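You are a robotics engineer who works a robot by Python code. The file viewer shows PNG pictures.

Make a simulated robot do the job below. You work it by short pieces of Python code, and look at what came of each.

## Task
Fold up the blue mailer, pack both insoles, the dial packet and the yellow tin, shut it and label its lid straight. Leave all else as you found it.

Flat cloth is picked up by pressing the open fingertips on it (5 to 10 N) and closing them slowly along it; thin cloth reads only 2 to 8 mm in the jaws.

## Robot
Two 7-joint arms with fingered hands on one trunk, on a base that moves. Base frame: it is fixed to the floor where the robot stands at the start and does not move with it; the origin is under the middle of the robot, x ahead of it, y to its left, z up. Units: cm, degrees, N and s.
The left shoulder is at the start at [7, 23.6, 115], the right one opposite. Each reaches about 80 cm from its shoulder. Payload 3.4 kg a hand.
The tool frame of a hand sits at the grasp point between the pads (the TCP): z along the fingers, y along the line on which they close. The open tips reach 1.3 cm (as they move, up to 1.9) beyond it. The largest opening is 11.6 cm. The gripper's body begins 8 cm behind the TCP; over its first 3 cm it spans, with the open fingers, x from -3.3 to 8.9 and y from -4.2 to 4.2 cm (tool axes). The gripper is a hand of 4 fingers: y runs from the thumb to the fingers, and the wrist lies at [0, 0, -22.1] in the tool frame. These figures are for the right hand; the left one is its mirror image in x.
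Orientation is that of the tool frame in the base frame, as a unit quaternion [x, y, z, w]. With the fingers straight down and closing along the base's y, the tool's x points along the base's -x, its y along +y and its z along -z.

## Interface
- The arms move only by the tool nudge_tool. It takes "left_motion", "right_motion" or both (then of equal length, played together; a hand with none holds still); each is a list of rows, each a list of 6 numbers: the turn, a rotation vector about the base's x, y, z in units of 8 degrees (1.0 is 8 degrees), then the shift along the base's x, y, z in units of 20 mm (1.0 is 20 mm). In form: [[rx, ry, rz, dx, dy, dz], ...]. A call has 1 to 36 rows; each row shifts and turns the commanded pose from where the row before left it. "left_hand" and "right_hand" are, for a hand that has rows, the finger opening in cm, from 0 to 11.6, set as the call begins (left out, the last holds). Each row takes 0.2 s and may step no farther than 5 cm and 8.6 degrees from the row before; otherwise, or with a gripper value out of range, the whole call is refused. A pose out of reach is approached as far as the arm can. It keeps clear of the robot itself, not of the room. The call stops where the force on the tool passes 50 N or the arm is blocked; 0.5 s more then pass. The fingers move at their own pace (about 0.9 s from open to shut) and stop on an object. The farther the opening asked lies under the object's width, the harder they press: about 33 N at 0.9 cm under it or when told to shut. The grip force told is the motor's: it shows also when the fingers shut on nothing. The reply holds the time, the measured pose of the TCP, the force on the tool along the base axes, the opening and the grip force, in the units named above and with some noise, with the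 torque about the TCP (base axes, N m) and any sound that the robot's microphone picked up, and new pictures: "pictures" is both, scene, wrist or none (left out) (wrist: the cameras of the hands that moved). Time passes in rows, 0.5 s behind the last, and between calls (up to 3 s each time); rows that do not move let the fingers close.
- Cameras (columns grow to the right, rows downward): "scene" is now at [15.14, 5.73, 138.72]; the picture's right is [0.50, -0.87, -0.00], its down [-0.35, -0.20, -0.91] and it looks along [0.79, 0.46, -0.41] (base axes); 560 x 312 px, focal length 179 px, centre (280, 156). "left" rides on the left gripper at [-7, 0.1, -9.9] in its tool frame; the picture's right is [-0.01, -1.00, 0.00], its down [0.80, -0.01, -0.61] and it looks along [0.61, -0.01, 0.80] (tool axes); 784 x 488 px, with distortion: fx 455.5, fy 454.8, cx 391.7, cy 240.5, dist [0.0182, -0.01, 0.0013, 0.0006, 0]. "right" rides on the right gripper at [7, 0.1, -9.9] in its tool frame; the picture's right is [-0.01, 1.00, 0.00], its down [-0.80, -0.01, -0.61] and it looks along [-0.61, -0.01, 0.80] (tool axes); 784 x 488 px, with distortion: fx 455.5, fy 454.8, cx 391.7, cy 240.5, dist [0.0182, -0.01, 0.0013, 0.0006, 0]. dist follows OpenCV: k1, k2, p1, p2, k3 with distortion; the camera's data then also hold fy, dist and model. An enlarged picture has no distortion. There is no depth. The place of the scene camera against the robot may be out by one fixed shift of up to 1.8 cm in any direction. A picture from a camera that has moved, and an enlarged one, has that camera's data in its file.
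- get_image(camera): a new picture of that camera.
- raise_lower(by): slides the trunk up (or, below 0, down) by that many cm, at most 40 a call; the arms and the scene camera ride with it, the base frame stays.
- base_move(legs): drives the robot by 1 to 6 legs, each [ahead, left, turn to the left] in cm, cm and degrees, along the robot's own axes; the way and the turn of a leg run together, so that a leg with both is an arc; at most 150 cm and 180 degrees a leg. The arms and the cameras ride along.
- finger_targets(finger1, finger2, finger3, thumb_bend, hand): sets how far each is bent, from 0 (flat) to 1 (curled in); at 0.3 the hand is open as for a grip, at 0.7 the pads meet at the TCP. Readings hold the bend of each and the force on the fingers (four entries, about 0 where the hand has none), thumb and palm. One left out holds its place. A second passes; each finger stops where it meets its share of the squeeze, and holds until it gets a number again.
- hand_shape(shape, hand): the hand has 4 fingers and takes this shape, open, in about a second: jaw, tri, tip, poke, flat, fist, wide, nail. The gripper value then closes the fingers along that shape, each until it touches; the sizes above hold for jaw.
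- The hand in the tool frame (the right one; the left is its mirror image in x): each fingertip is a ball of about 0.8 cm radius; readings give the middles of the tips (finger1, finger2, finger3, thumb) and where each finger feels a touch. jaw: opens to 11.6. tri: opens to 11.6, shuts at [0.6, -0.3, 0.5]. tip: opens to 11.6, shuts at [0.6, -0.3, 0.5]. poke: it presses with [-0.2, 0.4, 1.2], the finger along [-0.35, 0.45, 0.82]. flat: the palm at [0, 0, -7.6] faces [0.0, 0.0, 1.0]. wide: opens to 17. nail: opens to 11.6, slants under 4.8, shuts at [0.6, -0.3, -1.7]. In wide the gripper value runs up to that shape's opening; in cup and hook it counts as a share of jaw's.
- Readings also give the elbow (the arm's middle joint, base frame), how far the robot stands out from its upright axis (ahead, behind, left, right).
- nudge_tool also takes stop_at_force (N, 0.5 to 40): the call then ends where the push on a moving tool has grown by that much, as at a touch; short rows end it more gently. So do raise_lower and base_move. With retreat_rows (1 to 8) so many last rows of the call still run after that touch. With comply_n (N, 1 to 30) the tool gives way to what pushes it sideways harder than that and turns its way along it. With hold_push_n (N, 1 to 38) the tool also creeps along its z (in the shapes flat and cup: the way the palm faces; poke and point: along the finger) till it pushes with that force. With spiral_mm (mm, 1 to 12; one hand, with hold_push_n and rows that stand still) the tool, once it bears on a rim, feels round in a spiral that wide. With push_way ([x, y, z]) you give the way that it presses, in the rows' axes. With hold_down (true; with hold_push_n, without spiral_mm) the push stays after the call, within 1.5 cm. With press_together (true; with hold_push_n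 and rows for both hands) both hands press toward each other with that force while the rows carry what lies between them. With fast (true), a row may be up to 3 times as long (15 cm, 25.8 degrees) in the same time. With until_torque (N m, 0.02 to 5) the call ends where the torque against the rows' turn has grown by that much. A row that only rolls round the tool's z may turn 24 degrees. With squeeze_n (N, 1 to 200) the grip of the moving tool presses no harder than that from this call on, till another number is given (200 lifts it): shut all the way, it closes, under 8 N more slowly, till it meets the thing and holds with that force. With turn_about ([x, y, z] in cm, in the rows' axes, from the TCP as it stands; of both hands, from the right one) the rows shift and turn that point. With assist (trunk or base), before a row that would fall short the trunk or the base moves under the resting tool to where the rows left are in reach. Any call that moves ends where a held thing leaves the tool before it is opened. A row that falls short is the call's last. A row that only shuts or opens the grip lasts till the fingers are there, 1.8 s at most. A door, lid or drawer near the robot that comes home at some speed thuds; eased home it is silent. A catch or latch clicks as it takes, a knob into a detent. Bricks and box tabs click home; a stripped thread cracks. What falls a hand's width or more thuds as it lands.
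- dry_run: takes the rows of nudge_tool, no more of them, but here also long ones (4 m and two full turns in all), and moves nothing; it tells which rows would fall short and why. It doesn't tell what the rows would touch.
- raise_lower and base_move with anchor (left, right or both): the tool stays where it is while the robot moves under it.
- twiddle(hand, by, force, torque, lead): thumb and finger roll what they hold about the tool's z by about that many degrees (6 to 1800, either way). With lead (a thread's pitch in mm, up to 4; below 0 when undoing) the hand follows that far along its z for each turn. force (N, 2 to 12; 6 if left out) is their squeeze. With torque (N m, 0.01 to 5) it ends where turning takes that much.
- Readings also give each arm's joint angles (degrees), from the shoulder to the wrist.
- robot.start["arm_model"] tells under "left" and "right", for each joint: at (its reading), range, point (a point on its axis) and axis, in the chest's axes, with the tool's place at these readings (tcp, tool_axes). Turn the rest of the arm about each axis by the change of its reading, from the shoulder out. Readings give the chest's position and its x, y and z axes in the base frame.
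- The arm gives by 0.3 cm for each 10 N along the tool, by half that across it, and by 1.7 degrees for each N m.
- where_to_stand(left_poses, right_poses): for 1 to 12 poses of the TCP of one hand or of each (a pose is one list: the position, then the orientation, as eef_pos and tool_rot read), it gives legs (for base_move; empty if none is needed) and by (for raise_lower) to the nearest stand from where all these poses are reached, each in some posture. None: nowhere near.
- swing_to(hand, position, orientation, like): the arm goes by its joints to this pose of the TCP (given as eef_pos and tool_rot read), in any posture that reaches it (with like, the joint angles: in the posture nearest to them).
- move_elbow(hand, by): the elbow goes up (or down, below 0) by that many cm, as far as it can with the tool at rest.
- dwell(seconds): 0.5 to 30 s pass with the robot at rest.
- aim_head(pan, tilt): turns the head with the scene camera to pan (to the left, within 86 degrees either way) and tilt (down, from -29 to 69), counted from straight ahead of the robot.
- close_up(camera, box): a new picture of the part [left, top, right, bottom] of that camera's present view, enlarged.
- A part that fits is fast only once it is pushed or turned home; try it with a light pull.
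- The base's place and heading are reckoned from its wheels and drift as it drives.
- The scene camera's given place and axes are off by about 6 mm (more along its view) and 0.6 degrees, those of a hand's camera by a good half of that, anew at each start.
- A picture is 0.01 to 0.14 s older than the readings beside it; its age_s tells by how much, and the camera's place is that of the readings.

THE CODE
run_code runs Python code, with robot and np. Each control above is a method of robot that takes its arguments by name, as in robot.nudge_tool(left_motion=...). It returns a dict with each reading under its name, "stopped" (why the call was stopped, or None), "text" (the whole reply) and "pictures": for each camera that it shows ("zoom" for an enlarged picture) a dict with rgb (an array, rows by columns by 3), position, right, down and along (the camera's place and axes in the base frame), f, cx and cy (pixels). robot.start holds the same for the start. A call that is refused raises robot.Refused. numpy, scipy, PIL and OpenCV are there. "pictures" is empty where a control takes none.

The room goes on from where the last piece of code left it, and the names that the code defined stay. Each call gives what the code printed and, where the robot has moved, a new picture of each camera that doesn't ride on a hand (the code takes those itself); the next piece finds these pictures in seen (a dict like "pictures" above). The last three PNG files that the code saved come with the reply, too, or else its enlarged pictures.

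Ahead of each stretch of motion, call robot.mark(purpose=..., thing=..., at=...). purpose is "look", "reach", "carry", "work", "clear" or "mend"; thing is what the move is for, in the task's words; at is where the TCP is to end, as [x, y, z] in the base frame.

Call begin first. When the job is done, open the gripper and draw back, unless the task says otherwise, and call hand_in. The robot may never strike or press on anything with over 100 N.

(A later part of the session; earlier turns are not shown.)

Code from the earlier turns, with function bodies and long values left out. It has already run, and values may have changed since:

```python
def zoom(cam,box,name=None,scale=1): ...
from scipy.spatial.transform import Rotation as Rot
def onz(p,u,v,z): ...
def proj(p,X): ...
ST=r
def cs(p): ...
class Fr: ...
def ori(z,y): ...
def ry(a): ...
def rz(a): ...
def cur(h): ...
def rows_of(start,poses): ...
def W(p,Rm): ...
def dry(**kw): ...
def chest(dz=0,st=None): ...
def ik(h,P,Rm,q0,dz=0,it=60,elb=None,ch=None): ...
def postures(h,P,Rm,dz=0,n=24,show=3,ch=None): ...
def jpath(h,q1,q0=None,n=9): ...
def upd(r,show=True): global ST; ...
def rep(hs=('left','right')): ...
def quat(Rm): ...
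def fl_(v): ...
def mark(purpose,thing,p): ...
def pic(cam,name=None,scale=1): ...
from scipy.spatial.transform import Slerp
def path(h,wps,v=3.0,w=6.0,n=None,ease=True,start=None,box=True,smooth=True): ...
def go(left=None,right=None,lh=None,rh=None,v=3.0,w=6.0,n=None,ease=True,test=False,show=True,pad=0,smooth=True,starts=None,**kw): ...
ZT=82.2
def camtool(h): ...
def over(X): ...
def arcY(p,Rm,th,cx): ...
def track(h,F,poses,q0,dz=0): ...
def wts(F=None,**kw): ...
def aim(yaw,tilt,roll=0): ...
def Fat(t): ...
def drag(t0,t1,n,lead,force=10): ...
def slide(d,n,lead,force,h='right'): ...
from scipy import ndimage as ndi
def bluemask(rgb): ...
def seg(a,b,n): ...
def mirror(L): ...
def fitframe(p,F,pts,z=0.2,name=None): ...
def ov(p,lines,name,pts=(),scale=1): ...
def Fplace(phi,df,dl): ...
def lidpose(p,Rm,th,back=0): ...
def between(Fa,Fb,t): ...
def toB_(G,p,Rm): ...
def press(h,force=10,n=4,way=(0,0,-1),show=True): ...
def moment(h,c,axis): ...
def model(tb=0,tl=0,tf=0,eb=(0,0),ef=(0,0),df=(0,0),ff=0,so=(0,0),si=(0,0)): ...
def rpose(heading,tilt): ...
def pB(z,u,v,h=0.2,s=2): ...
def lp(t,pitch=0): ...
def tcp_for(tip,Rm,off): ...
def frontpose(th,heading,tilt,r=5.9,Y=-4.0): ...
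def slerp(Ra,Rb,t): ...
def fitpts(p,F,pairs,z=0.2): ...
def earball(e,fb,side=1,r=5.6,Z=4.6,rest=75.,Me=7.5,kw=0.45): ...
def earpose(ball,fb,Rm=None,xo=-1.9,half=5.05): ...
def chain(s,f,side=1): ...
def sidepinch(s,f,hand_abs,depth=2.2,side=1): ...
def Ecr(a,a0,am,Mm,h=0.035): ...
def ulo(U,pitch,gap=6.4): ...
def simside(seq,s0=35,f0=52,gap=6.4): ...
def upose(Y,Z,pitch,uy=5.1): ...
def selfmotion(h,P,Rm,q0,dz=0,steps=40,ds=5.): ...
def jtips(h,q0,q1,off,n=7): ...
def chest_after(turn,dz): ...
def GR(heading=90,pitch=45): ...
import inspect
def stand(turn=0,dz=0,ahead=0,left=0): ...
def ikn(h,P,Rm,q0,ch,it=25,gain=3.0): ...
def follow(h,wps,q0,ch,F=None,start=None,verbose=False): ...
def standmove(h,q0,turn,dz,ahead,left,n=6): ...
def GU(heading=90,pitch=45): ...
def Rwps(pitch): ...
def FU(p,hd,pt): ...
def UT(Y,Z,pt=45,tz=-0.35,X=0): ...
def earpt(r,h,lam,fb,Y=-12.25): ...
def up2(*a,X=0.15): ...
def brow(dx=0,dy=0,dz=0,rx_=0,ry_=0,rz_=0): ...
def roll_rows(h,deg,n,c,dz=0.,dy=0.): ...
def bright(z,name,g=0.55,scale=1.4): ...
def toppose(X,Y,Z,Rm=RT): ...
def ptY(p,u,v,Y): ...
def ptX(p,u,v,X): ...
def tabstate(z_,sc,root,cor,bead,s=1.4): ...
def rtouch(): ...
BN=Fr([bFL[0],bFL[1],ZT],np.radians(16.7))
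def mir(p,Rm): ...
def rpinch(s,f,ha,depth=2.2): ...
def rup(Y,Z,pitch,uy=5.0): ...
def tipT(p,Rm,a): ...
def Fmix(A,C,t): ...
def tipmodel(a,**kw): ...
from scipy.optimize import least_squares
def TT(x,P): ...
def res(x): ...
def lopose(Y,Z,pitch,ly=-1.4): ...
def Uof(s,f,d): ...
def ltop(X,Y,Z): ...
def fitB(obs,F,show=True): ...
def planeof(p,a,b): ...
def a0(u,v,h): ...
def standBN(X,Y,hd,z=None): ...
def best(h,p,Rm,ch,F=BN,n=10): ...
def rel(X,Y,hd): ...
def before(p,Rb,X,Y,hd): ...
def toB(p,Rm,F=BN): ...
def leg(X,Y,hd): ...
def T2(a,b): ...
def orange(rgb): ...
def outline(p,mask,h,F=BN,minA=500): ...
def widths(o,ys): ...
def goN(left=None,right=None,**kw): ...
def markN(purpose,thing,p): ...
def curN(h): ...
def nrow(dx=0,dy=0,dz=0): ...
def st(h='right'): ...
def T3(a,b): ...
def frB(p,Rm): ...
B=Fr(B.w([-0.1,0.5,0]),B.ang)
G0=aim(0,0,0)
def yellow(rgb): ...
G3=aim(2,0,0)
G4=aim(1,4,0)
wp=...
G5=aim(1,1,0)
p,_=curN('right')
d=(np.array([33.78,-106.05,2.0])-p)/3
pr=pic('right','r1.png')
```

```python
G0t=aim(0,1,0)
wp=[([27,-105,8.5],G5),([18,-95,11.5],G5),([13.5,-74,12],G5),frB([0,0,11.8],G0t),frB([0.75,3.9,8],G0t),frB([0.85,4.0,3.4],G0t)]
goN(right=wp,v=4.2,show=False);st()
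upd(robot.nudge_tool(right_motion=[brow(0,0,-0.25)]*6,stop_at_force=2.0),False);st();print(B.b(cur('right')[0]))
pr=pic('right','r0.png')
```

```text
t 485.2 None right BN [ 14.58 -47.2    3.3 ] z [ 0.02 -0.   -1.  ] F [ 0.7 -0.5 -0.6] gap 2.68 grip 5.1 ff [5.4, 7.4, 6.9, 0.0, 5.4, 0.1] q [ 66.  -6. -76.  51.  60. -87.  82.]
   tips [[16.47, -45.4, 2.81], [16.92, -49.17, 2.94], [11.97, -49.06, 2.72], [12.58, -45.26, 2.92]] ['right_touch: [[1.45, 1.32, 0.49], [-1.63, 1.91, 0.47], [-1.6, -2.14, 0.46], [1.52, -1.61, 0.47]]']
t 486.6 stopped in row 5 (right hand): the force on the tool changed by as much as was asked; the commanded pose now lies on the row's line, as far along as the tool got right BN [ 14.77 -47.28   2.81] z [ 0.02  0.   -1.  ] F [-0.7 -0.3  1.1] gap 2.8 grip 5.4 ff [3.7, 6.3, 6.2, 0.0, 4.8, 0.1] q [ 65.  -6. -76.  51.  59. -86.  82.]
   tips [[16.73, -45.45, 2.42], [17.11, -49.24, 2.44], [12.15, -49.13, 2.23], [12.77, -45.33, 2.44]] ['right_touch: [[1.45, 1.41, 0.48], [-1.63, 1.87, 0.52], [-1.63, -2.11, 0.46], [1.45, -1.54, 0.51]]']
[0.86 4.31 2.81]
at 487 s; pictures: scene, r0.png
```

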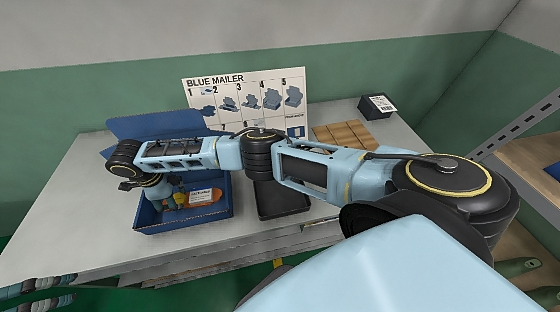

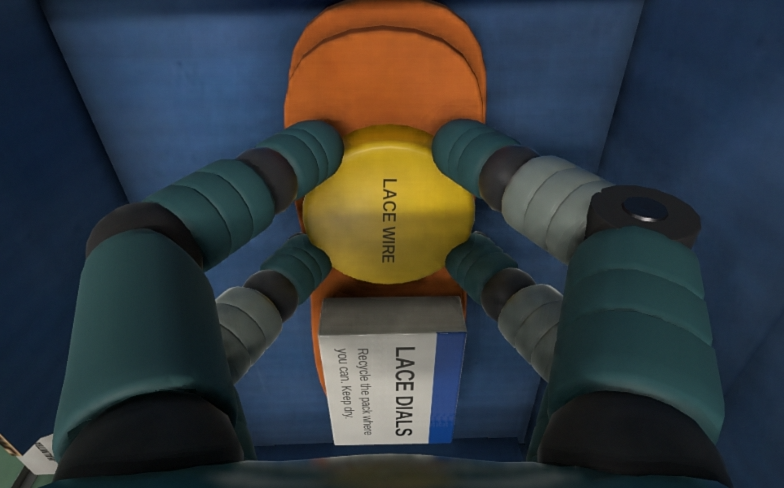

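```python
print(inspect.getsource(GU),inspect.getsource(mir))
LID={'th0':-4.0}
def hinge(th):
    k=np.clip((th-LID['th0'])/14,0,1);lean=np.radians(LID['th0']*(1-k))
    return np.array([7.95-7.4*np.sin(lean),0,0.2+7.4*np.cos(lean)])
def lidT(th,p,Rm=None):
    Q=ry(-th);P=hinge(th)+Q@np.array(p,float)
    return P if Rm is None else (P,Q@Rm)
def Hs(beta): return ori(np.array([0,np.cos(np.radians(beta)),-np.sin(np.radians(beta))]),np.array([1.,0,0]))
def ffpose(phi,th=None,beta=30,d=3.9,Y=-8.6,back=0,lead=0):
    th=LID['th0'] if th is None else th
    Q=ry(-phi);Rm=ry(-phi-lead)@Hs(beta)
    c=np.array([0,Y,15.55])+Q@np.array([0,0,d])
    return lidT(th,c-Rm[:,2]*(0.45+back),Rm)
def dfpose(phi,th,beta=40,d=4.0,s=10.3,back=0,lead=0):
    Q=rz(-phi);Rm=rz(-phi-lead)@Hs(beta)
    c=np.array([0,-11.5,s])+Q@np.array([0,-d,0])
    return lidT(th,c-Rm[:,2]*(0.45+back),Rm)
def pushR(beta,yaw=0): return rz(yaw)@rz(-90)@Hs(beta)
def ffpush(th,phi,d=4.3,Y=-3.,beta=60,yaw=15,gap=0):
    Rm=pushR(beta,yaw);c=lidT(th,np.array([0,Y,15.55])+ry(-phi)@np.array([0.95+gap,0,d]))
    return c-Rm@np.array([1.9,0,0.45]),Rm
t0=LID['th0']
seqA=[ffpose(0,back=5),ffpose(0),ffpose(35),ffpose(70),ffpose(103),ffpose(60,back=1),ffpose(50,back=6)]
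seqB=[dfpose(0,t0,back=5),dfpose(0,t0),dfpose(30,t0),dfpose(60,t0),dfpose(93,t0),dfpose(93,20),dfpose(93,45),dfpose(93,45,back=8)]
seqC=[ffpush(45,48,gap=1),ffpush(50,80),ffpush(58,104),ffpush(71,102)]
def bestchain(h,seq,ch,n=14,k=4):
    o=postures(h,*W(*seq[0]),n=n,show=0,ch=ch);res=[]
    for m,q,_ in o[:k]:
        qq,e,mm=follow(h,seq[1:],q,ch,B,start=W(*seq[0]));res.append((round(mm),round(e,1),np.round(q),np.round(qq)))
    return sorted(res,key=lambda x:(x[1]>0.3,-x[0]))
cB=BN.b(B.o);print(cB,np.degrees(B.ang-BN.ang))
for X,z in ((-30,121),(-35,121),(-35,114)):
    ch=standBN(X,cB[1],-1,z);print(X,z)
    for r_ in bestchain('right',seqA+seqB+seqC,ch)[:3]: print('   R',r_)
```

```text
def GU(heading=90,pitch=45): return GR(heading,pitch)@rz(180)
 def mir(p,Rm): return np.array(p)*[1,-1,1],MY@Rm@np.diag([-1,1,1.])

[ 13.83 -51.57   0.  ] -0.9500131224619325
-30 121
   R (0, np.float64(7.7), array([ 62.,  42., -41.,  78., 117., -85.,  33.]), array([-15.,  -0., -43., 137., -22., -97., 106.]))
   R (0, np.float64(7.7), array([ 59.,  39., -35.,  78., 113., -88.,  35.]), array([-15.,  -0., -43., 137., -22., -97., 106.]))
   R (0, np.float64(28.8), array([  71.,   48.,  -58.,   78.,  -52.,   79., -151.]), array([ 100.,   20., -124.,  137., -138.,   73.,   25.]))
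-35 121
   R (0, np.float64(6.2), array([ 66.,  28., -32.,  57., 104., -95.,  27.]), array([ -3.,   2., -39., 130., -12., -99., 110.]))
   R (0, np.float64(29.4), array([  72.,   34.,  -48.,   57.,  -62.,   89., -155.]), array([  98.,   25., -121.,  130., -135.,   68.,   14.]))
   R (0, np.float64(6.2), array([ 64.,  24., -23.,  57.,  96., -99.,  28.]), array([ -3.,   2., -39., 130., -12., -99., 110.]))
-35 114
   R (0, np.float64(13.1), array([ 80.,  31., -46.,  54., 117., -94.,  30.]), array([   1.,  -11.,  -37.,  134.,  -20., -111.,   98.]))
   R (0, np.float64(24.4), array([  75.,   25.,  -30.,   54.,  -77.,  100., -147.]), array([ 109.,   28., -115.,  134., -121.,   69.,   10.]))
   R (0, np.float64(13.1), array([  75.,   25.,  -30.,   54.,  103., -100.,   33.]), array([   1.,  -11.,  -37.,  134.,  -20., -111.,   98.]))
at 487 s; pictures: none, as the robot has not moved
```

```python
ch=standBN(-35,cB[1],-1,121)
follow('right',(seqA+seqB+seqC)[1:],[66,28,-32,57,104,-95,27],ch,B,start=W(*seqA[0]),verbose=True)
for X,z in ((-35,121),(-40,121),(-40,112),(-35,129),(-35,136)):
    ch=standBN(X,cB[1],-1,z);print(X,z)
    for nm,ps_ in (('A0',ffpose(0)),('A1',ffpose(103)),('B0',dfpose(0,t0)),('B1',dfpose(93,t0)),('B2',dfpose(93,45)),('C',ffpush(71,102))):
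        o=postures('right',*W(*ps_),n=12,show=0,ch=ch)
        print('   ',nm,[(round(m),np.round(q).astype(int).tolist()) for m,q,_ in o[:2]])
```

```text
[ 9.8 -9.  27.2] [ 64.  26. -38.  61. 106. -88.  28.] err 0.0 m 27 elbow [-18. -34.  30.]
     [ 7.4 -9.  26.6] [ 47.  41. -35.  93. 102. -64.  10.] err 0.0 m 51 elbow [-24. -41.  26.]
     [ 5.8 -9.  24.8] [ 27.  44. -26. 107. 100. -41. -24.] err 0.0 m 37 elbow [-30. -42.  22.]
     [ 5.5 -9.  22.4] [ 11.  29. -14. 102. 112. -42. -81.] err 0.0 m 42 elbow [-34. -36.  16.]
     [ 5.7 -9.9 25.7] [ 33.  48. -30. 106. 102. -46. -13.] err 0.0 m 38 elbow [-29. -43.  24.]
     [  4.4 -14.2  28. ] [ 35.  54. -26. 105. 109. -55.  -5.] err 0.0 m 39 elbow [-30. -45.  26.]
     [  9.4 -19.7  21.4] [ 68.  37. -50.  55. 110. -92.  16.] err 0.0 m 23 elbow [-20. -39.  32.]
     [  9.2 -15.8  18.1] [ 65.  36. -53.  58. 110. -86.  17.] err 0.0 m 29 elbow [-20. -38.  30.]
     [  7.  -15.3  18.3] [ 55.  56. -55.  98.  97. -55.  60.] err 0.0 m 46 elbow [-27. -45.  30.]
     [  5.5 -13.7  18.4] [ 55.  58. -61. 120.  53. -55. 123.] err 0.0 m 24 elbow [-27. -46.  31.]
     [  4.9 -11.3  18.4] [ 50.  34. -58. 120.  19. -94. 155.] err 0.0 m 17 elbow [-22. -37.  24.]
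     [  0.3 -11.3  16.1] [ 22.  36. -59. 131. -27. -81. 161.] err 0.0 m 11 elbow [-32. -38.  18.]
     [ -2.6 -11.3  12. ] [-12.  22. -43. 115. -89. -50. 172.] err 5.0 m 0 elbow [-45. -33.  13.]
     [-10.6 -11.   11.3] [-11.  35. -62. 120. -91. -69. 172.] err 6.2 m 0 elbow [-45. -37.  15.]
     [-9.2 -3.5 19.8] [   5.  -23.  -35.  134.  -29. -115.   88.] err 1.7 m 0 elbow [-38. -12.  15.]
     [-9.7 -3.5 15. ] [   1.  -12.  -37.  134.  -21. -111.   98.] err 0.0 m 4 elbow [-39. -16.  12.]
     [-9.3 -3.5 11.5] [  -0.   -5.  -37.  131.  -15. -105.  104.] err 0.0 m 10 elbow [-40. -20.  12.]
     [-10.   -3.5   8. ] [ -3.   2. -39. 130. -12. -99. 110.] err 0.0 m 14 elbow [-41. -23.  11.]
-35 121
    A0 [(21, [61, 21, -25, 61, -86, 94, -151]), (20, [65, 27, -38, 61, -74, 88, -152])]
    A1 [(42, [65, 60, -91, 102, 39, 29, 23]), (42, [29, 53, -47, 102, -16, 25, 65])]
    B0 [(30, [65, 36, -53, 58, 111, -85, 17]), (29, [65, 36, -53, 58, 110, -86, 17])]
    B1 [(18, [21, 4, -28, 120, -10, -97, 119]), (11, [63, 39, -72, 120, -153, 89, -15])]
    B2 [(29, [-17, 17, -38, 115, 86, 44, 7]), (27, [-26, 4, -28, 115, 71, 30, 11])]
    C [(14, [-10, -8, -35, 130, -20, -95, 99]), (14, [60, 34, -89, 130, -149, 88, -11])]
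-40 121
    A0 [(22, [80, 13, -41, 24, 103, -93, 12]), (21, [79, 12, -34, 24, 97, -94, 12])]
    A1 [(56, [38, 45, -49, 88, -20, 30, 69]), (56, [31, 40, -38, 88, -37, 33, 80])]
    B0 [(9, [78, 12, -29, 11, 81, -96, -2]), (9, [79, 13, -36, 11, 88, -95, -2])]
    B1 [(23, [35, 13, -35, 108, 2, -92, 129]), (0, [20, -23, -10, 108, -27, -84, 95])]
    B2 [(18, [-19, -5, -21, 108, 68, 21, 12]), (1, [-24, -22, -11, 108, 7, 10, 61])]
    C [(22, [43, 30, -69, 121, 26, -90, 150]), (18, [19, 15, -46, 121, 8, -97, 127])]
-40 112
    A0 [(9, [93, 7, -27, 11, 89, -99, 14]), (9, [93, 8, -32, 11, 94, -99, 14])]
    A1 [(47, [80, 57, -93, 97, 30, 25, 44]), (47, [75, 57, -87, 97, 23, 24, 49])]
    B0 [(18, [91, 20, -80, 20, 131, -95, 7]), (15, [85, 17, -46, 20, 99, -100, 9])]
    B1 [(17, [62, 27, -52, 108, 28, -98, 146]), (15, [58, 24, -47, 108, 24, -100, 142])]
    B2 [(11, [-21, -12, -22, 123, 110, 18, -40]), (5, [-23, -18, -19, 123, -65, -12, 131])]
    C [(2, [30, 10, -43, 125, 14, -113, 127]), (0, [7, -23, -29, 125, 156, 110, -92])]
-35 129
    A0 [(12, [55, 22, -30, 58, -83, 88, -160]), (12, [55, 22, -31, 58, -83, 88, -160])]
    A1 [(54, [47, 53, -81, 90, 28, 35, 24]), (54, [23, 44, -46, 90, -15, 33, 54])]
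    B0 [(30, [56, 29, -45, 50, 102, -85, 8]), (29, [72, 36, -86, 50, 135, -73, 2])]
    B1 [(29, [25, 24, -45, 115, 0, -85, 142]), (24, [9, 1, -25, 115, -17, -81, 116])]
    B2 [(46, [-6, 23, -51, 97, 83, 57, 24]), (45, [8, 30, -69, 97, 96, 70, 24])]
    C [(24, [-12, 1, -36, 120, -15, -81, 108]), (24, [-2, 13, -44, 120, -8, -84, 121])]
-35 136
    A0 [(32, [53, 21, -36, 49, 100, -83, 10]), (18, [48, 7, -3, 49, 68, -97, 8])]
    A1 [(67, [38, 44, -75, 75, 19, 42, 26]), (66, [36, 43, -72, 75, 15, 42, 28])]
    B0 [(30, [60, 25, -64, 32, 117, -78, -6]), (30, [54, 20, -39, 32, 94, -84, -5])]
    B1 [(28, [5, 5, -28, 107, -18, -70, 124]), (25, [21, 25, -49, 107, -5, -74, 147])]
    B2 [(29, [-13, 6, -33, 77, 51, 48, 46]), (20, [-17, -3, -22, 77, 33, 42, 55])]
    C [(33, [-8, 10, -41, 109, -12, -70, 119]), (31, [11, 25, -61, 109, -1, -72, 141])]
at 487 s; pictures: none, as the robot has not moved
```

```python
import time
def flip(x): return x[0],x[1]@rz(180)
def seqB_(beta,fl,lag=0,thE=43):
    s=[dfpose(0,t0,beta,back=5),dfpose(0,t0,beta),dfpose(30,t0,beta),dfpose(60,t0,beta,lead=-lag/3),dfpose(93,t0,beta,lead=-lag),dfpose(93,20,beta,lead=-lag),dfpose(93,thE,beta,lead=-lag),dfpose(93,thE,beta,back=7,lead=-lag)]
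    return [flip(x) for x in s] if fl else s
T0=time.time()
for X,z in ((-29,121),(-29,129),(-29,137),(-34,129),(-34,137)):
    ch=standBN(X,cB[1],-1,z)
    for fl in (0,1):
        for lag in (0,18):
            r_=bestchain('right',seqB_(42,fl,lag),ch,n=8,k=3)
            print(X,z,'flip',fl,'lag',lag,r_[0] if r_ else None)
    if time.time()-T0>100: break
```

```text
-29 121 flip 0 lag 0 (0, np.float64(16.1), array([  47.,   38.,  -21.,   80.,  -85.,  101., -151.]), array([  92.,  -23., -147.,  128., -132.,  115.,  104.]))
-29 121 flip 0 lag 18 (0, np.float64(4.0), array([ 57.,  49., -45.,  80., 112., -88.,  26.]), array([-23.,  53., -56., 135., -92., -59., 172.]))
-29 121 flip 1 lag 0 (0, np.float64(47.9), array([ 64.,  53., -56.,  80., -62.,  83.,  24.]), array([  78.,   32., -147.,  144., -164.,  115.,  172.]))
-29 121 flip 1 lag 18 (0, np.float64(48.5), array([ 75.,  56., -73.,  80., -53.,  78.,  20.]), array([  89.,   38., -147.,  144., -164.,  113.,  172.]))
-29 129 flip 0 lag 0 (0, np.float64(9.4), array([ 58.,  51., -60.,  76., 117., -77.,  15.]), array([ -7.,  36., -75., 110., -92., -80., 172.]))
-29 129 flip 0 lag 18 (0, np.float64(32.3), array([  39.,   37.,  -23.,   76.,  -88.,   95., -160.]), array([  80.,  -23., -147.,  126., -164.,  115.,   82.]))
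-29 129 flip 1 lag 0 (12, np.float64(0.0), array([  37.,   30.,  -14.,   76.,   84., -101., -161.]), array([-14.,  34., -67., 110., -96., -74.,  19.]))
-29 129 flip 1 lag 18 (0, np.float64(53.9), array([ 50.,  48., -46.,  76., -71.,  83.,  18.]), array([  79.,   34., -147.,  144., -164.,  107.,  172.]))
-29 137 flip 0 lag 0 (0, np.float64(14.2), array([ 47.,  44., -53.,  67., 111., -76.,   7.]), array([ -1.,  29., -81.,  89., -91., -84., 172.]))
-29 137 flip 0 lag 18 (7, np.float64(0.0), array([  32.,   18.,   -2.,   67.,   66., -103.,    6.]), array([-44.,  -7.,  -6.,  95., -18.,  39.,  85.]))
-29 137 flip 1 lag 0 (0, np.float64(0.0), array([  32.,   24.,  -10.,   67.,   75.,  -98., -172.]), array([ -18.,   23.,  -58.,   89., -108.,  -69.,   35.]))
-29 137 flip 1 lag 18 (0, np.float64(60.1), array([ 54.,  47., -66.,  67., -61.,  72.,   5.]), array([  68.,   40., -147.,  144., -164.,   98.,  172.]))
-34 129 flip 0 lag 0 (0, np.float64(9.1), array([ 53.,  31., -32.,  55.,  92., -94.,  12.]), array([ -9.,  32., -63., 108., -91., -70., 172.]))
-34 129 flip 0 lag 18 (0, np.float64(8.0), array([ 62.,  39., -57.,  55., 112., -85.,  10.]), array([ -7.,  46., -63., 114., -91., -59., 172.]))
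-34 129 flip 1 lag 0 (0, np.float64(58.5), array([ 82.,  42., -98.,  55., -37.,  73.,   1.]), array([  76.,   35., -147.,  144., -164.,  110.,  172.]))
-34 129 flip 1 lag 18 (0, np.float64(58.8), array([ 71.,  42., -75.,  55., -54.,  79.,   7.]), array([  78.,   50., -147.,  144., -164.,   96.,  172.]))
-34 137 flip 0 lag 0 (0, np.float64(14.5), array([ 48.,  18., -10.,  42.,  67., -97.,  -2.]), array([ -0.,  27., -73.,  87., -91., -76., 172.]))
-34 137 flip 0 lag 18 (9, np.float64(0.0), array([  47.,   12.,    3.,   42.,   53., -101.,   -4.]), array([-36.,  -6.,  -7.,  92., -17.,  33.,  85.]))
-34 137 flip 1 lag 0 (0, np.float64(67.4), array([ 60.,  33., -62.,  42., -65.,  80.,  -2.]), array([  66.,   42., -147.,  144., -164.,  100.,  172.]))
-34 137 flip 1 lag 18 (0, np.float64(66.0), array([ 56.,  31., -52.,  42., -74.,  83.,  -1.]), array([  68.,   51., -147.,  144., -164.,   91.,  172.]))
at 487 s; pictures: none, as the robot has not moved
```

```python
def seqRig(beta,rho,lag,thE):
    s=[dfpose(0,t0,beta,back=5),dfpose(0,t0,beta),dfpose(30,t0,beta),dfpose(60,t0,beta,lead=-lag/3),dfpose(93,t0,beta,lead=-lag),dfpose(93,18,beta,lead=-lag),dfpose(93,thE,beta,lead=-lag),dfpose(93,thE,beta,back=7,lead=-lag)]
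    return [(p,R_@rz(rho)) for p,R_ in s]
def upush(phi,th,yaw,beta=45,d=2.8,s=11.5,yU=0.95):
    c=lidT(th,np.array([0,-11.5,s])+rz(-phi)@np.array([0.95,-d,0]));Rm=rz(-yaw)@Hs(beta)
    return c-Rm@np.array([1.9,yU,0.45]),Rm
seqP=[dfpose(0,t0,42,back=5),dfpose(0,t0,42),dfpose(35,t0,42),dfpose(70,t0,42),upush(93,t0,25),upush(93,20,20),upush(93,45,15)]
for X,z in ((-30,129),(-30,137),(-34,133)):
    ch=standBN(X,cB[1],-1,z)
    qA=[58,35,-50,65,108,-80,20]
    qA,e,_=ikn('right',*W(*seqA[0]),qA,ch,it=60)
    q1,e,m=follow('right',seqA[1:]+[seqP[0]],qA,ch,B,start=W(*seqA[0]));print(X,z,'A',round(m),round(e,1),np.round(q1))
    q,e,m=follow('right',seqP[1:]+seqC,q1,ch,B,start=W(*seqP[0]));print('   push',round(m),round(e,1),np.round(q))
    for rho in (-18,0):
        for lag in (0,15,25):
            s_=seqRig(45,rho,lag,35);q,e,m=follow('right',s_,q1,ch,B,start=W(*seqP[0]));print('   rigid rho',rho,'lag',lag,round(m),round(e,1),np.round(q))
```

```text
-30 129 A 30 0.0 [ 51.  45. -46.  72. 108. -84.  17.]
   push 2 0.0 [  9.  28. -63. 127.  -4. -87. 143.]
   rigid rho -18 lag 0 7 0.0 [-17.  36. -60. 125. -80. -68. 164.]
   rigid rho -18 lag 15 11 0.0 [-16.  49. -59. 130. -76. -59. 161.]
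   rigid rho -18 lag 25 11 0.0 [-18.  57. -54. 133. -74. -51. 159.]
   rigid rho 0 lag 0 0 2.8 [-35.  23. -43. 125. -90. -50. 172.]
   rigid rho 0 lag 15 0 0.9 [-39.  33. -35. 130. -86. -38. 172.]
   rigid rho 0 lag 25 3 0.0 [-42.  38. -28. 133. -81. -29. 169.]
-30 137 A 35 0.0 [ 46.  40. -47.  63. 105. -80.   7.]
   push 11 0.0 [ -3.  23. -56. 113. -12. -71. 137.]
   rigid rho -18 lag 0 0 2.1 [-21.  28. -54. 107. -91. -60. 172.]
   rigid rho -18 lag 15 0 0.9 [-22.  38. -52. 112. -91. -50. 172.]
   rigid rho -18 lag 25 0 0.2 [-25.  43. -47. 114. -92. -41. 172.]
   rigid rho 0 lag 0 0 8.4 [-21.  28. -54. 107. -90. -60. 172.]
   rigid rho 0 lag 15 0 7.1 [-22.  38. -52. 112. -90. -51. 172.]
   rigid rho 0 lag 25 0 6.5 [-22.  45. -50. 114. -90. -43. 172.]
-34 133 A 30 0.0 [ 57.  34. -50.  50. 106. -85.   5.]
   push 13 0.0 [ 11.  26. -61. 116.  -1. -78. 141.]
   rigid rho -18 lag 0 3 0.0 [-18.  28. -51. 114. -82. -57. 168.]
   rigid rho -18 lag 15 9 0.0 [-19.  39. -48. 119. -79. -47. 163.]
   rigid rho -18 lag 25 12 0.0 [-22.  44. -41. 121. -78. -36. 160.]
   rigid rho 0 lag 0 0 4.3 [-28.  18. -39. 114. -90. -45. 172.]
   rigid rho 0 lag 15 0 2.2 [-34.  22. -29. 119. -90. -28. 172.]
   rigid rho 0 lag 25 3 0.0 [-39.  18. -18. 121. -89.  -9. 169.]
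at 487 s; pictures: none, as the robot has not moved
```

```python
mark('clear','yellow tin',[0.9,4.3,12])
upd(robot.nudge_tool(right_motion=[[0.]*6,[0.]*6],right_hand=5.0),False)
upd(robot.raise_lower(by=9.5),False);st()
pr=pic('right','r0.png')
SX,SY,SH=-32,cB[1],-1
pA,RA=frB([-2,-24,28],Hs(30))
pb,Rb_=before(pA,RA,SX,SY,SH);print(pb)
p,R_=curN('right')
Rmid=Slerp([0,1],Rot.from_matrix([R_,Rb_]))([0.25,0.65]).as_matrix()
wp=[([13,-55,16],Rmid[0]),([13.5,-70,23],Rmid[1]),(pb,Rb_)]
goN(right=wp,v=4,w=8,test=True)
follow('right',[(np.array(a,float),b) for a,b in wp],ST['right_joint angles'],chest(),BN,verbose=True)
```

```text
t 490.4 None right BN [ 14.49 -47.62  12.25] z [ 0.02  0.   -1.  ] F [-0.   0.9  0.1] gap 5.08 grip 0.0 ff [0.0, 0.0, 0.1, 0.0, 0.1, 0.0] q [ 64.  -6. -75.  52.  58. -87.  82.]
   tips [[17.85, -45.78, 11.84], [17.93, -49.58, 11.82], [11.02, -49.47, 11.71], [11.28, -45.68, 11.83]] []
[ 20.51 -77.02  28.  ]
11 rows; every row is in reach
right fingertips at the last pose, as now bent (base frame): [[63.7, 42.8, 111.7], [65.0, 41.6, 108.3], [60.0, 37.0, 108.3], [58.8, 38.4, 111.6]]
     [ 13. -55.  16.] [ 60.  25. -73.  94.  66. -80.  85.] err 0.0 m 35 elbow [ 12. -91.  36.]
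     [ 13.5 -70.   23. ] [ 47.  71. -59. 121. 101. -58.  49.] err 0.0 m 23 elbow [   6. -111.   42.]
     [ 20.5 -77.   28. ] [ 39.  75. -47.  97. 138. -72.   4.] err 0.0 m 26 elbow [   5. -113.   43.]
at 490 s; pictures: scene, r0.png
```

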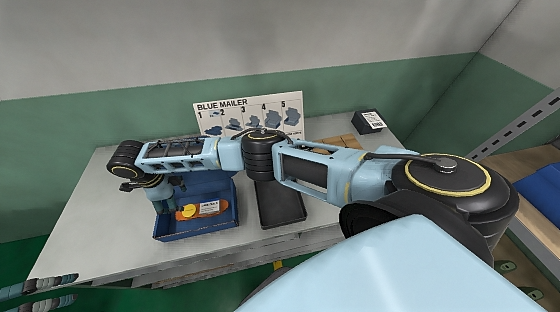

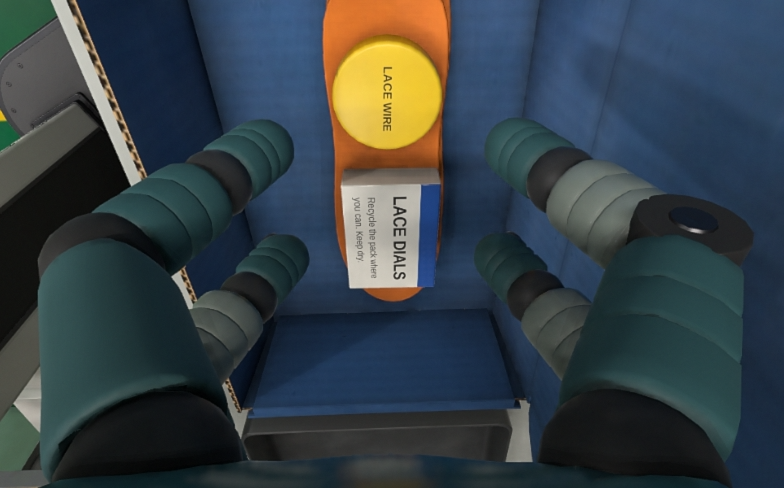

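```python
mark('reach','blue mailer: front flap',ffpose(0)[0])
goN(right=wp,v=3.6,w=7,rh=3.6,show=False);st()
zlab=zoom('scene',[340,100,400,145],'z1.png',2)
lg=leg(SX,SY,SH);print(lg)
upd(robot.base_move(legs=[lg]),False)
print(ST['robot x, y, heading'],BN.b(ST['robot x, y, heading'][:2]+[ZT]))
r=robot.aim_head(pan=0,tilt=48);upd(r,False);ps=r['pictures']['scene'];rep()
zb=zoom('scene',[205,95,355,235],'z.png',2)
pr=pic('right','r.png')
```

```text
t 494.4 None right BN [ 20.81 -76.9   27.94] z [-0.38  0.78 -0.5 ] F [ 0.1  0.5 -0.2] gap 3.53 grip 0.1 ff [0.1, 0.1, 0.0, 0.0, 0.0, 0.0] q [ 30.  71. -35.  96. 133. -75.   7.]
   tips [[22.58, -74.53, 29.37], [23.35, -76.22, 26.09], [18.72, -78.47, 26.06], [17.89, -76.75, 29.34]] []
[2.0801708849987937, 23.68487318288926, -26.400000000000002]
[4.1, 49.09, 15.7] [-32.22 -51.19   0.  ]
t 497.8 stopped: None | chest z 130.67
left tcp [-8.71 29.96 23.45] z [-0.03 -0.31 -0.95] y [-0.11 -0.95  0.31] F [ 0.19 -0.05  0.3 ] gap 11.53 grip 0.1 ff [0.0, 0.1, 0.1, 0.1, 0.0, 0.0] q [ 30.  88. -36. 120. 102. -78. -67.]
right tcp [ -1.76 -24.38  28.12] z [ 0.    0.87 -0.5 ] y [ 1. -0. -0.] F [ 0.26 -0.18  0.6 ] gap 3.53 grip 0.1 ff [0.0, 0.0, 0.0, 0.1, 0.1, 0.0] q [ 30.  71. -35.  97. 133. -74.   7.]
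at 498 s; pictures: scene, z1.png, z.png, r.png
```

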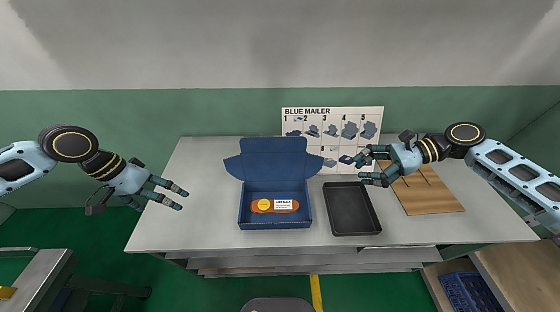

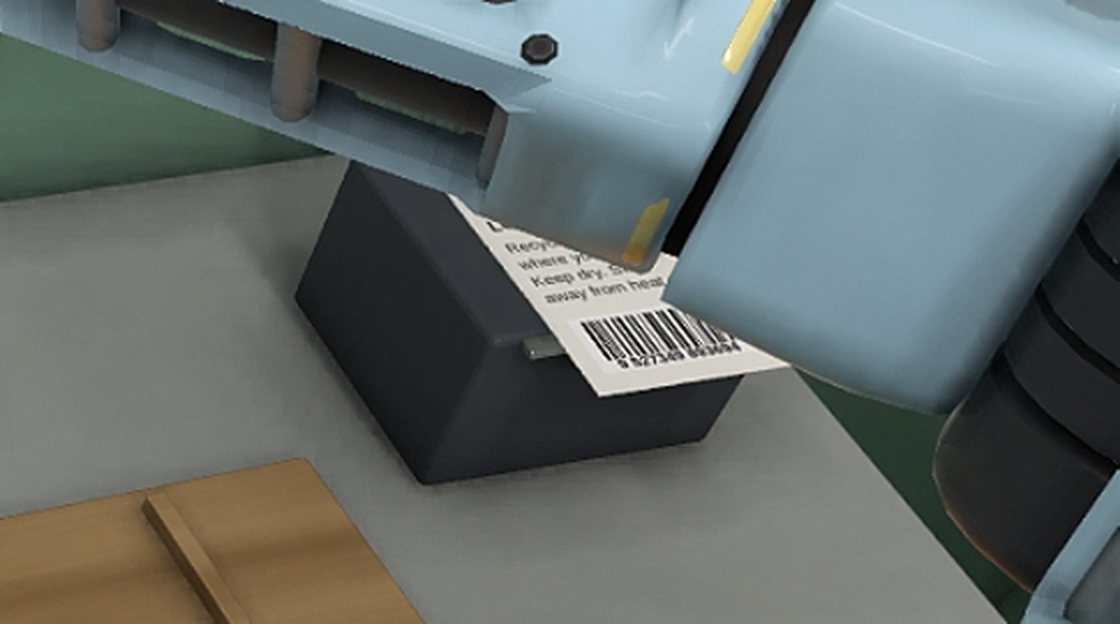

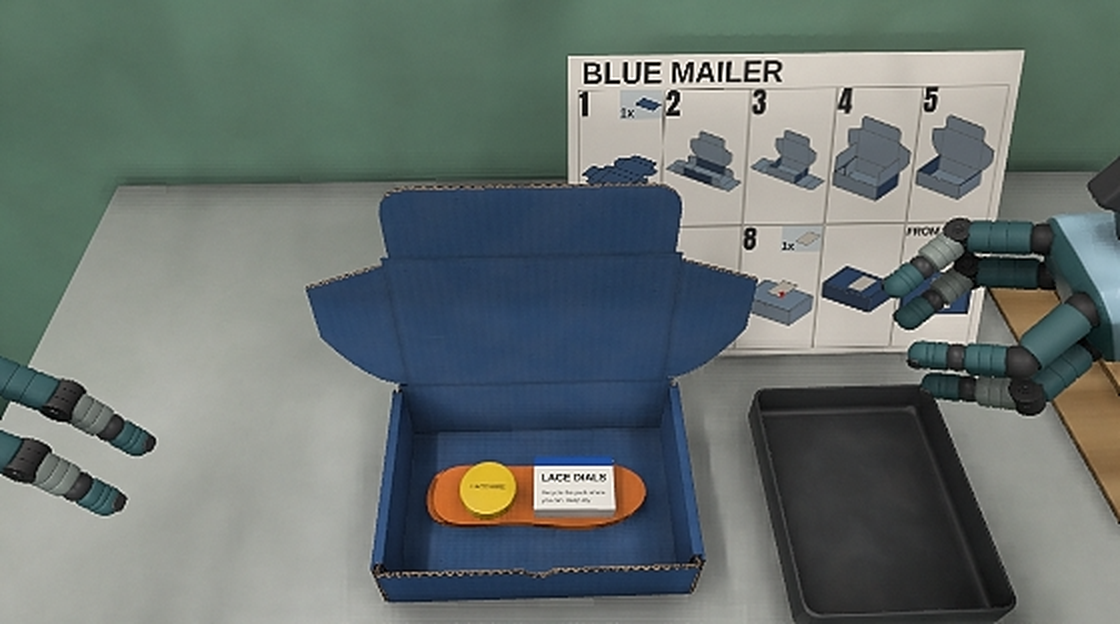

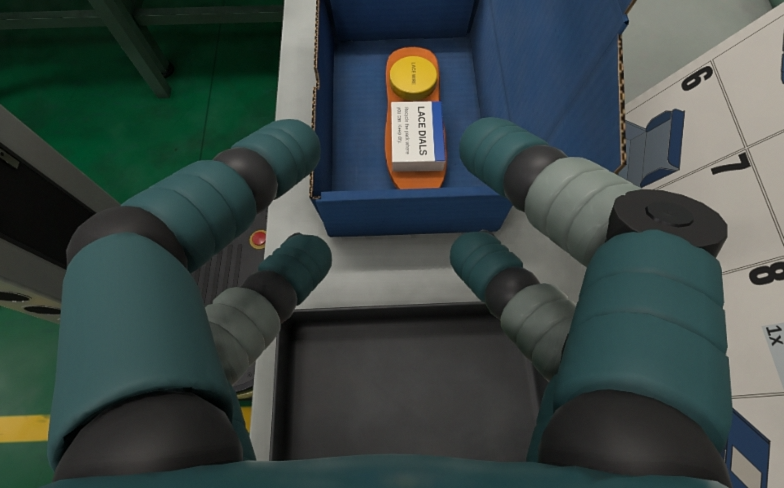

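```python
zc=cs(zb);pl=pic('left')
def lidpt(th,Y,s,a=0): 
    h=np.array([7.95-7.4*np.sin(np.radians(th)),0,0.2+7.4*np.cos(np.radians(th))]);return h+ry(-th)@np.array([a,Y,s])
def fitB2(obs,F,th0=-4):
    def res(x):
        G=Fr(F.w([x[0],x[1],0]),F.ang+np.radians(x[2]));r=[]
        for p,uv,P in obs:
            P=P(x[3]) if callable(P) else P
            X=G.w(np.array(P,float)); d=np.dot(X-p['position'],p['along'])/p['f']
            r+=list((proj(p,X)[0]-np.array(uv))*d)
        return np.array(r)
    s=least_squares(res,[0,0,0,th0],loss='soft_l1',f_scale=0.2)
    print('shift',s.x.round(2),'res',s.fun.round(2).tolist())
    return Fr(F.w([s.x[0],s.x[1],0]),F.ang+np.radians(s.x[2])),s.x[3]
h2=lambda u,v:(u/2,v/2)
os_=[(zc,h2(385,601),[-8.1,12.7,0.]),(zc,h2(697,593),[-8.1,-12.7,0.]),(zc,h2(412,432),[7.8,11.75,.3]),(zc,h2(668,428),[7.8,-11.75,.3]),
     (zc,h2(381,257),lambda t:lidpt(t,11.5,15.55)),(zc,h2(682,254),lambda t:lidpt(t,-11.5,15.55)),(zc,h2(306,288),lambda t:lidpt(t,17.85,12.55)),(zc,h2(756,279),lambda t:lidpt(t,-17.85,12.55)),
     (zc,h2(530,187),lambda t:lidpt(t,0,22.35)),(zc,h2(400,385),lambda t:lidpt(t,11.5,0)),(zc,h2(672,382),lambda t:lidpt(t,-11.5,0))]
Bs,ths=fitB2(os_,B)
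oh=[(pr,(329,235),[-8.1,-12.7,0.]),(pr,(334,41),[-7.8,11.75,.3]),(pr,(469,37),[7.8,11.75,.3]),(pr,(318,200),[-8.1,-12.7,7.5]),(pr,(621,35),lambda t:lidpt(t,-11.5,15.55)),(pr,(625,157),lambda t:lidpt(t,-17.85,12.55))]
Bh,thh=fitB2(oh,B)
zr_=zoom('right',[480,0,700,200],'z1.png',1.4)
```

```text
shift [ 0.35  0.    1.28 -3.42] res [0.08, 0.17, -0.45, 0.19, 0.31, 0.02, -0.79, -0.1, -0.03, 0.13, 0.07, -0.03, -0.06, -0.01, 0.22, 0.06, 0.01, -0.08, 0.7, -0.07, -0.72, -0.27]
shift [-0.15  0.14  2.02 -2.45] res [0.03, 0.39, -0.07, -0.14, 0.22, -0.32, -0.12, 0.13, 0.09, -1.15, -0.1, 0.12]
at 498 s; pictures: z1.png
```

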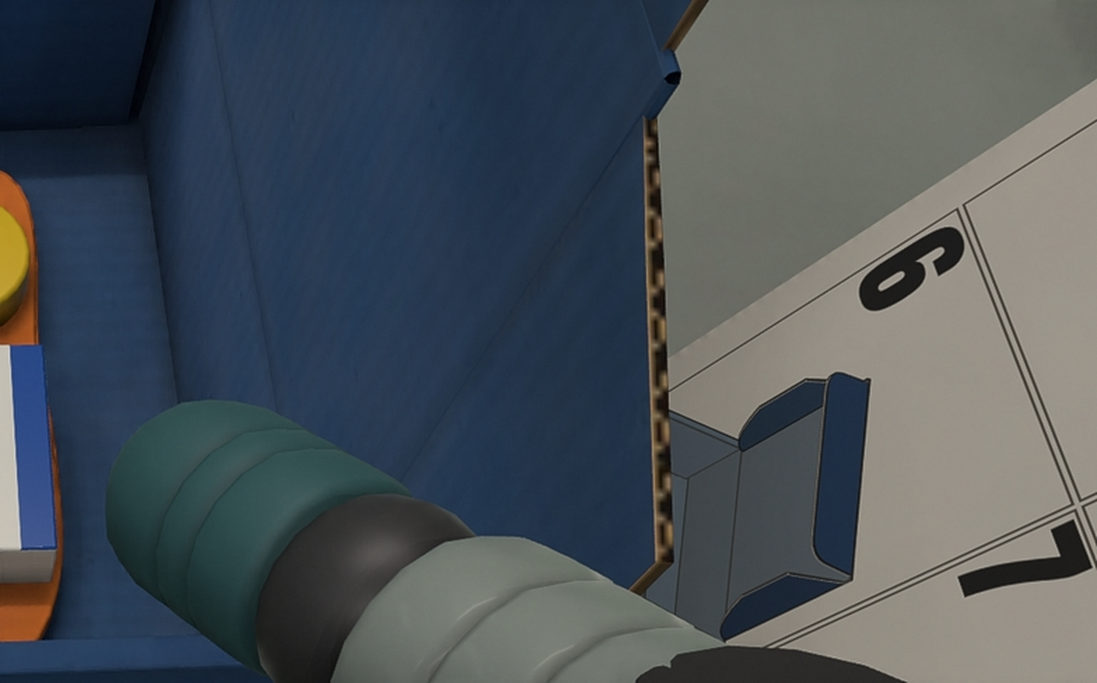

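```python
oh=[(pr,(329,235),[-8.1,-12.7,0.]),(pr,(334,41),[-7.8,11.75,.3]),(pr,(469,37),[7.8,11.75,.3]),(pr,(318,200),[-8.1,-12.7,7.5]),
    (zr_,(672/1.4,78/1.4),lambda t:lidpt(t,-11.5,15.55)),(zr_,(651/1.4,118/1.4),lambda t:lidpt(t,-11.5,14.85)),(zr_,(664/1.4,562/1.4),lambda t:lidpt(t,-17.85,12.55))]
Bh,thh=fitB2(oh,B)
Bn,thn=fitB2(oh+oh+os_,B)
B=Bn;LID['th0']=t0=float(thn)
appA=[(np.array([4.5,-20,29.]),Hs(30)),ffpose(0,back=5.5),ffpose(0,back=3.5)]
go(right=appA+[ffpose(0),ffpose(35),ffpose(70),ffpose(103),ffpose(60,back=1),ffpose(50,back=6)],v=4,w=8,test=True)
print(ffpose(0))
```

```text
shift [-0.13 -0.08  1.53 -2.96] res [-0.08, 0.53, 0.04, -0.04, 0.35, -0.11, -0.23, 0.27, 0.01, -0.33, -0.05, -0.32, 0.06, 0.02]
shift [ 0.09  0.    0.92 -3.1 ] res [0.02, 0.38, 0.39, -0.16, 0.71, -0.11, -0.13, 0.12, 0.17, -0.31, 0.11, -0.3, 0.15, 0.03, 0.02, 0.38, 0.39, -0.16, 0.71, -0.11, -0.13, 0.12, 0.17, -0.31, 0.11, -0.3, 0.15, 0.03, -0.0, 0.36, -0.46, 0.54, 0.33, 0.19, -0.71, 0.2, -0.01, 0.36, 0.19, 0.3, -0.06, 0.18, 0.36, 0.42, 0.07, 0.2, 0.73, 0.12, -0.62, 0.05]
30 rows; every row is in reach
right fingertips at the last pose, as now bent (base frame): [[56.6, 51.0, 113.0], [59.4, 49.8, 110.7], [56.0, 48.8, 106.9], [53.2, 50.0, 109.2]]
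(array([ 9.42, -8.99, 27.24]), array([[ 0.05,  1.  , -0.03],
       [ 0.5 ,  0.  ,  0.87],
       [ 0.86, -0.05, -0.5 ]]))
at 498 s; pictures: scene
```

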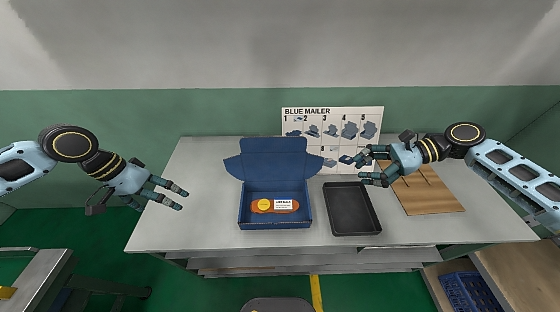

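```python
Lpre=mir(*dfpose(0,t0,45,back=8))
pL,RL=cur('left');RLb=B.R.T@RL
Lmid=(np.array([1.,29,25.]),Slerp([0,1],Rot.from_matrix([RLb,Lpre[1]]))([0.6]).as_matrix()[0])
go(left=[Lmid,Lpre],right=[(np.array([5.5,-19.5,29.5]),Hs(30)),ffpose(0,back=5)],v=3,w=7.5,test=True)
go(left=[Lmid,Lpre],right=[(np.array([5.5,-19.5,29.5]),Hs(30)),ffpose(0,back=5)],v=3,w=7.5,lh=3.6)
pr=pic('right','r.png');pl=pic('left','l.png')
L_=model(tb=90+t0,tl=0,tf=86,eb=(90,90),ef=(90,90),so=(90,90),si=(180,180))
ov(pr,L_,'ro.png');ov(pl,L_,'lo.png')
```

```text
17 rows; every row is in reach
left fingertips at the last pose, as now bent (base frame): [[57.9, 85.3, 106.7], [57.1, 87.9, 104.0], [44.4, 84.1, 104.7], [45.3, 81.7, 107.4]]
right fingertips at the last pose, as now bent (base frame): [[63.5, 54.0, 113.1], [63.8, 52.1, 109.9], [58.9, 50.6, 110.1], [58.5, 52.5, 113.4]]
t 502.9 stopped: None | chest z 130.58
left tcp [ 9.26 21.33 23.81] z [-0.04 -0.71 -0.71] y [ 1.   -0.   -0.05] F [-0.25 -0.13  0.4 ] gap 3.72 grip 0.1 ff [0.0, 0.1, 0.0, 0.1, 0.0, 0.0] q [ 52.  44. -40.  68. 101. -90.  16.]
right tcp [  9.52 -13.53  29.72] z [-0.03  0.87 -0.5 ] y [ 1.    0.   -0.05] F [ 1.28 -0.59  0.1 ] gap 3.53 grip 0.1 ff [0.0, 0.0, 0.1, 0.1, 0.1, 0.0] q [ 56.  38. -45.  70. 115. -82.  20.]
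   > left joints allow a turn about the tool's z of: [180.0, -160.0]
   > right joints allow a turn about the tool's z of: [160.0, -190.0]
at 503 s; pictures: scene, l.png, ro.png, lo.png
```

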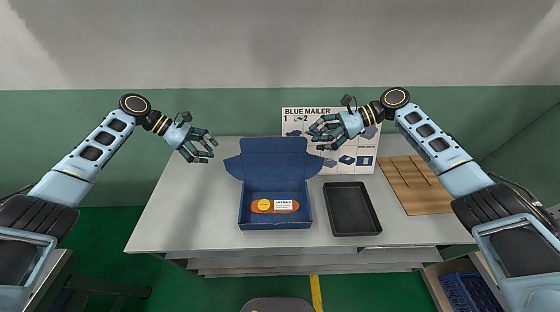

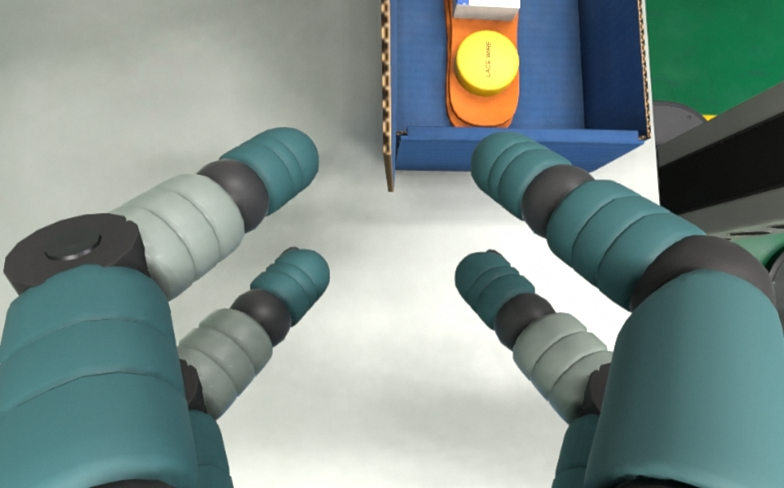

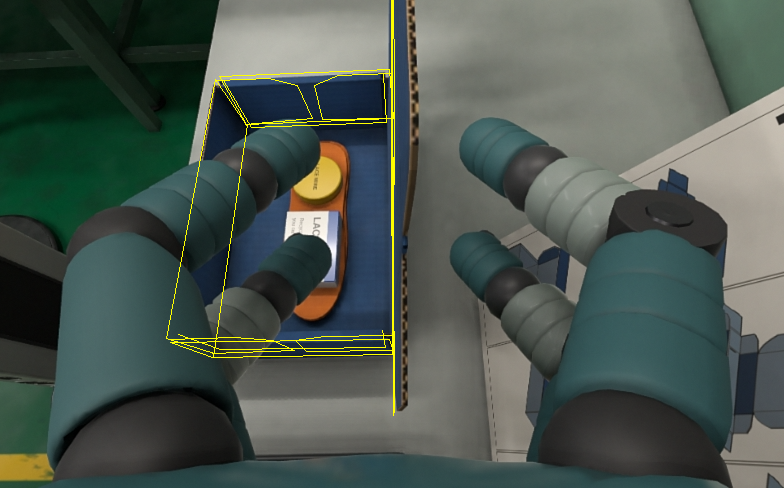

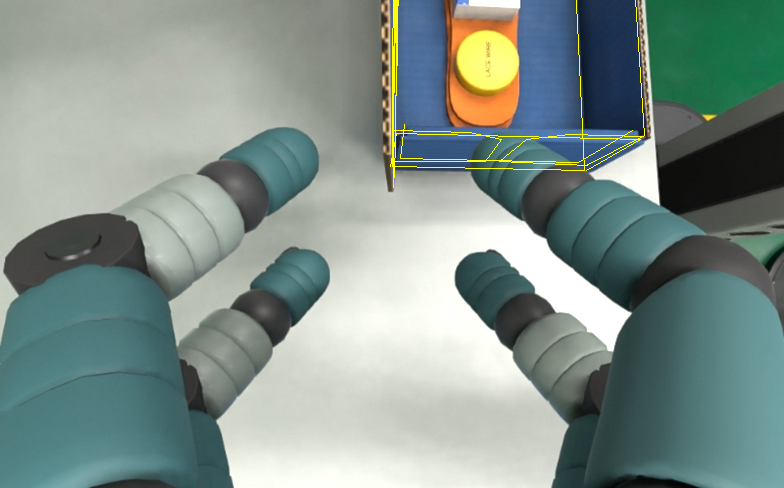

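```python
LID['th0']=t0=-3.9
go(right=[ffpose(0)],v=1.6,show=False)
mark('work','blue mailer: front flap',ffpose(103,lead=8)[0])
upd(robot.nudge_tool(right_motion=[[0.]*6]*3,right_hand=0.0,squeeze_n=15),False);rep(('right',));rtouch()
go(right=[ffpose(10,lead=5),ffpose(25,lead=8),ffpose(40,lead=8),ffpose(55,lead=8)],v=2,w=7,show=False);rep(('right',));rtouch()
print(np.array(ST['right_wrist_torque'])@B.R*100)
pl=pic('left','l.png');zb=zoom('scene',[205,95,355,235],'z.png',2);pr=pic('right','r.png')
```

```text
t 506.3 stopped: None | chest z 130.57
right tcp [ 9.69 -8.83 27.1 ] z [-0.03  0.86 -0.5 ] y [ 1.   -0.   -0.07] F [-0.78  0.55  0.3 ] gap 0.0 grip 15.4 ff [14.5, 12.9, 12.7, 0.0, 14.7, 0.1] q [ 56.  33. -49.  69. 113. -76.  21.]
   > right_touch: [[1.84, 0.18, 0.32], [-1.88, 0.18, 0.32], [-1.95, -0.03, 0.34], [1.85, -0.07, 0.35]]
   > right joints allow a turn about the tool's z of: [160.0, -190.0]
[([10.47, -7.56, 28.49], [-0.49, -0.08, 0.02]), ([10.23, -9.47, 25.25], [-0.5, -0.03, 0.06]), ([8.84, -9.43, 25.28], [0.68, -0.1, -0.03]), ([9.24, -7.5, 28.54], [0.49, -0.1, -0.01])]
t 510.1 stopped: None | chest z 130.63
right tcp [ 6.32 -8.84 25.8 ] z [ 0.42  0.87 -0.26] y [ 0.52 -0.    0.85] F [ 0.05 -1.58  1.8 ] gap 0.0 grip 14.9 ff [18.6, 10.2, 15.3, 0.1, 12.6, 0.0] q [ 22.  46. -34. 104. 107. -37. -32.]
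   > right_touch: [[1.85, 0.46, 0.42], [-1.78, 0.03, 0.31], [-1.89, -0.39, 0.5], [1.81, 0.17, 0.4]]
   > right joints allow a turn about the tool's z of: [240.0, -140.0]
[([5.68, -7.5, 27.46], [-0.3, -0.06, -0.53]), ([8.14, -9.38, 25.18], [-0.35, -0.07, -0.25]), ([7.44, -9.48, 24.09], [0.29, 0.14, 0.39]), ([4.87, -7.63, 26.34], [0.38, 0.03, 0.33])]
[30.73 29.42 15.  ]
at 510 s; pictures: scene, l.png, z.png, r.png
```

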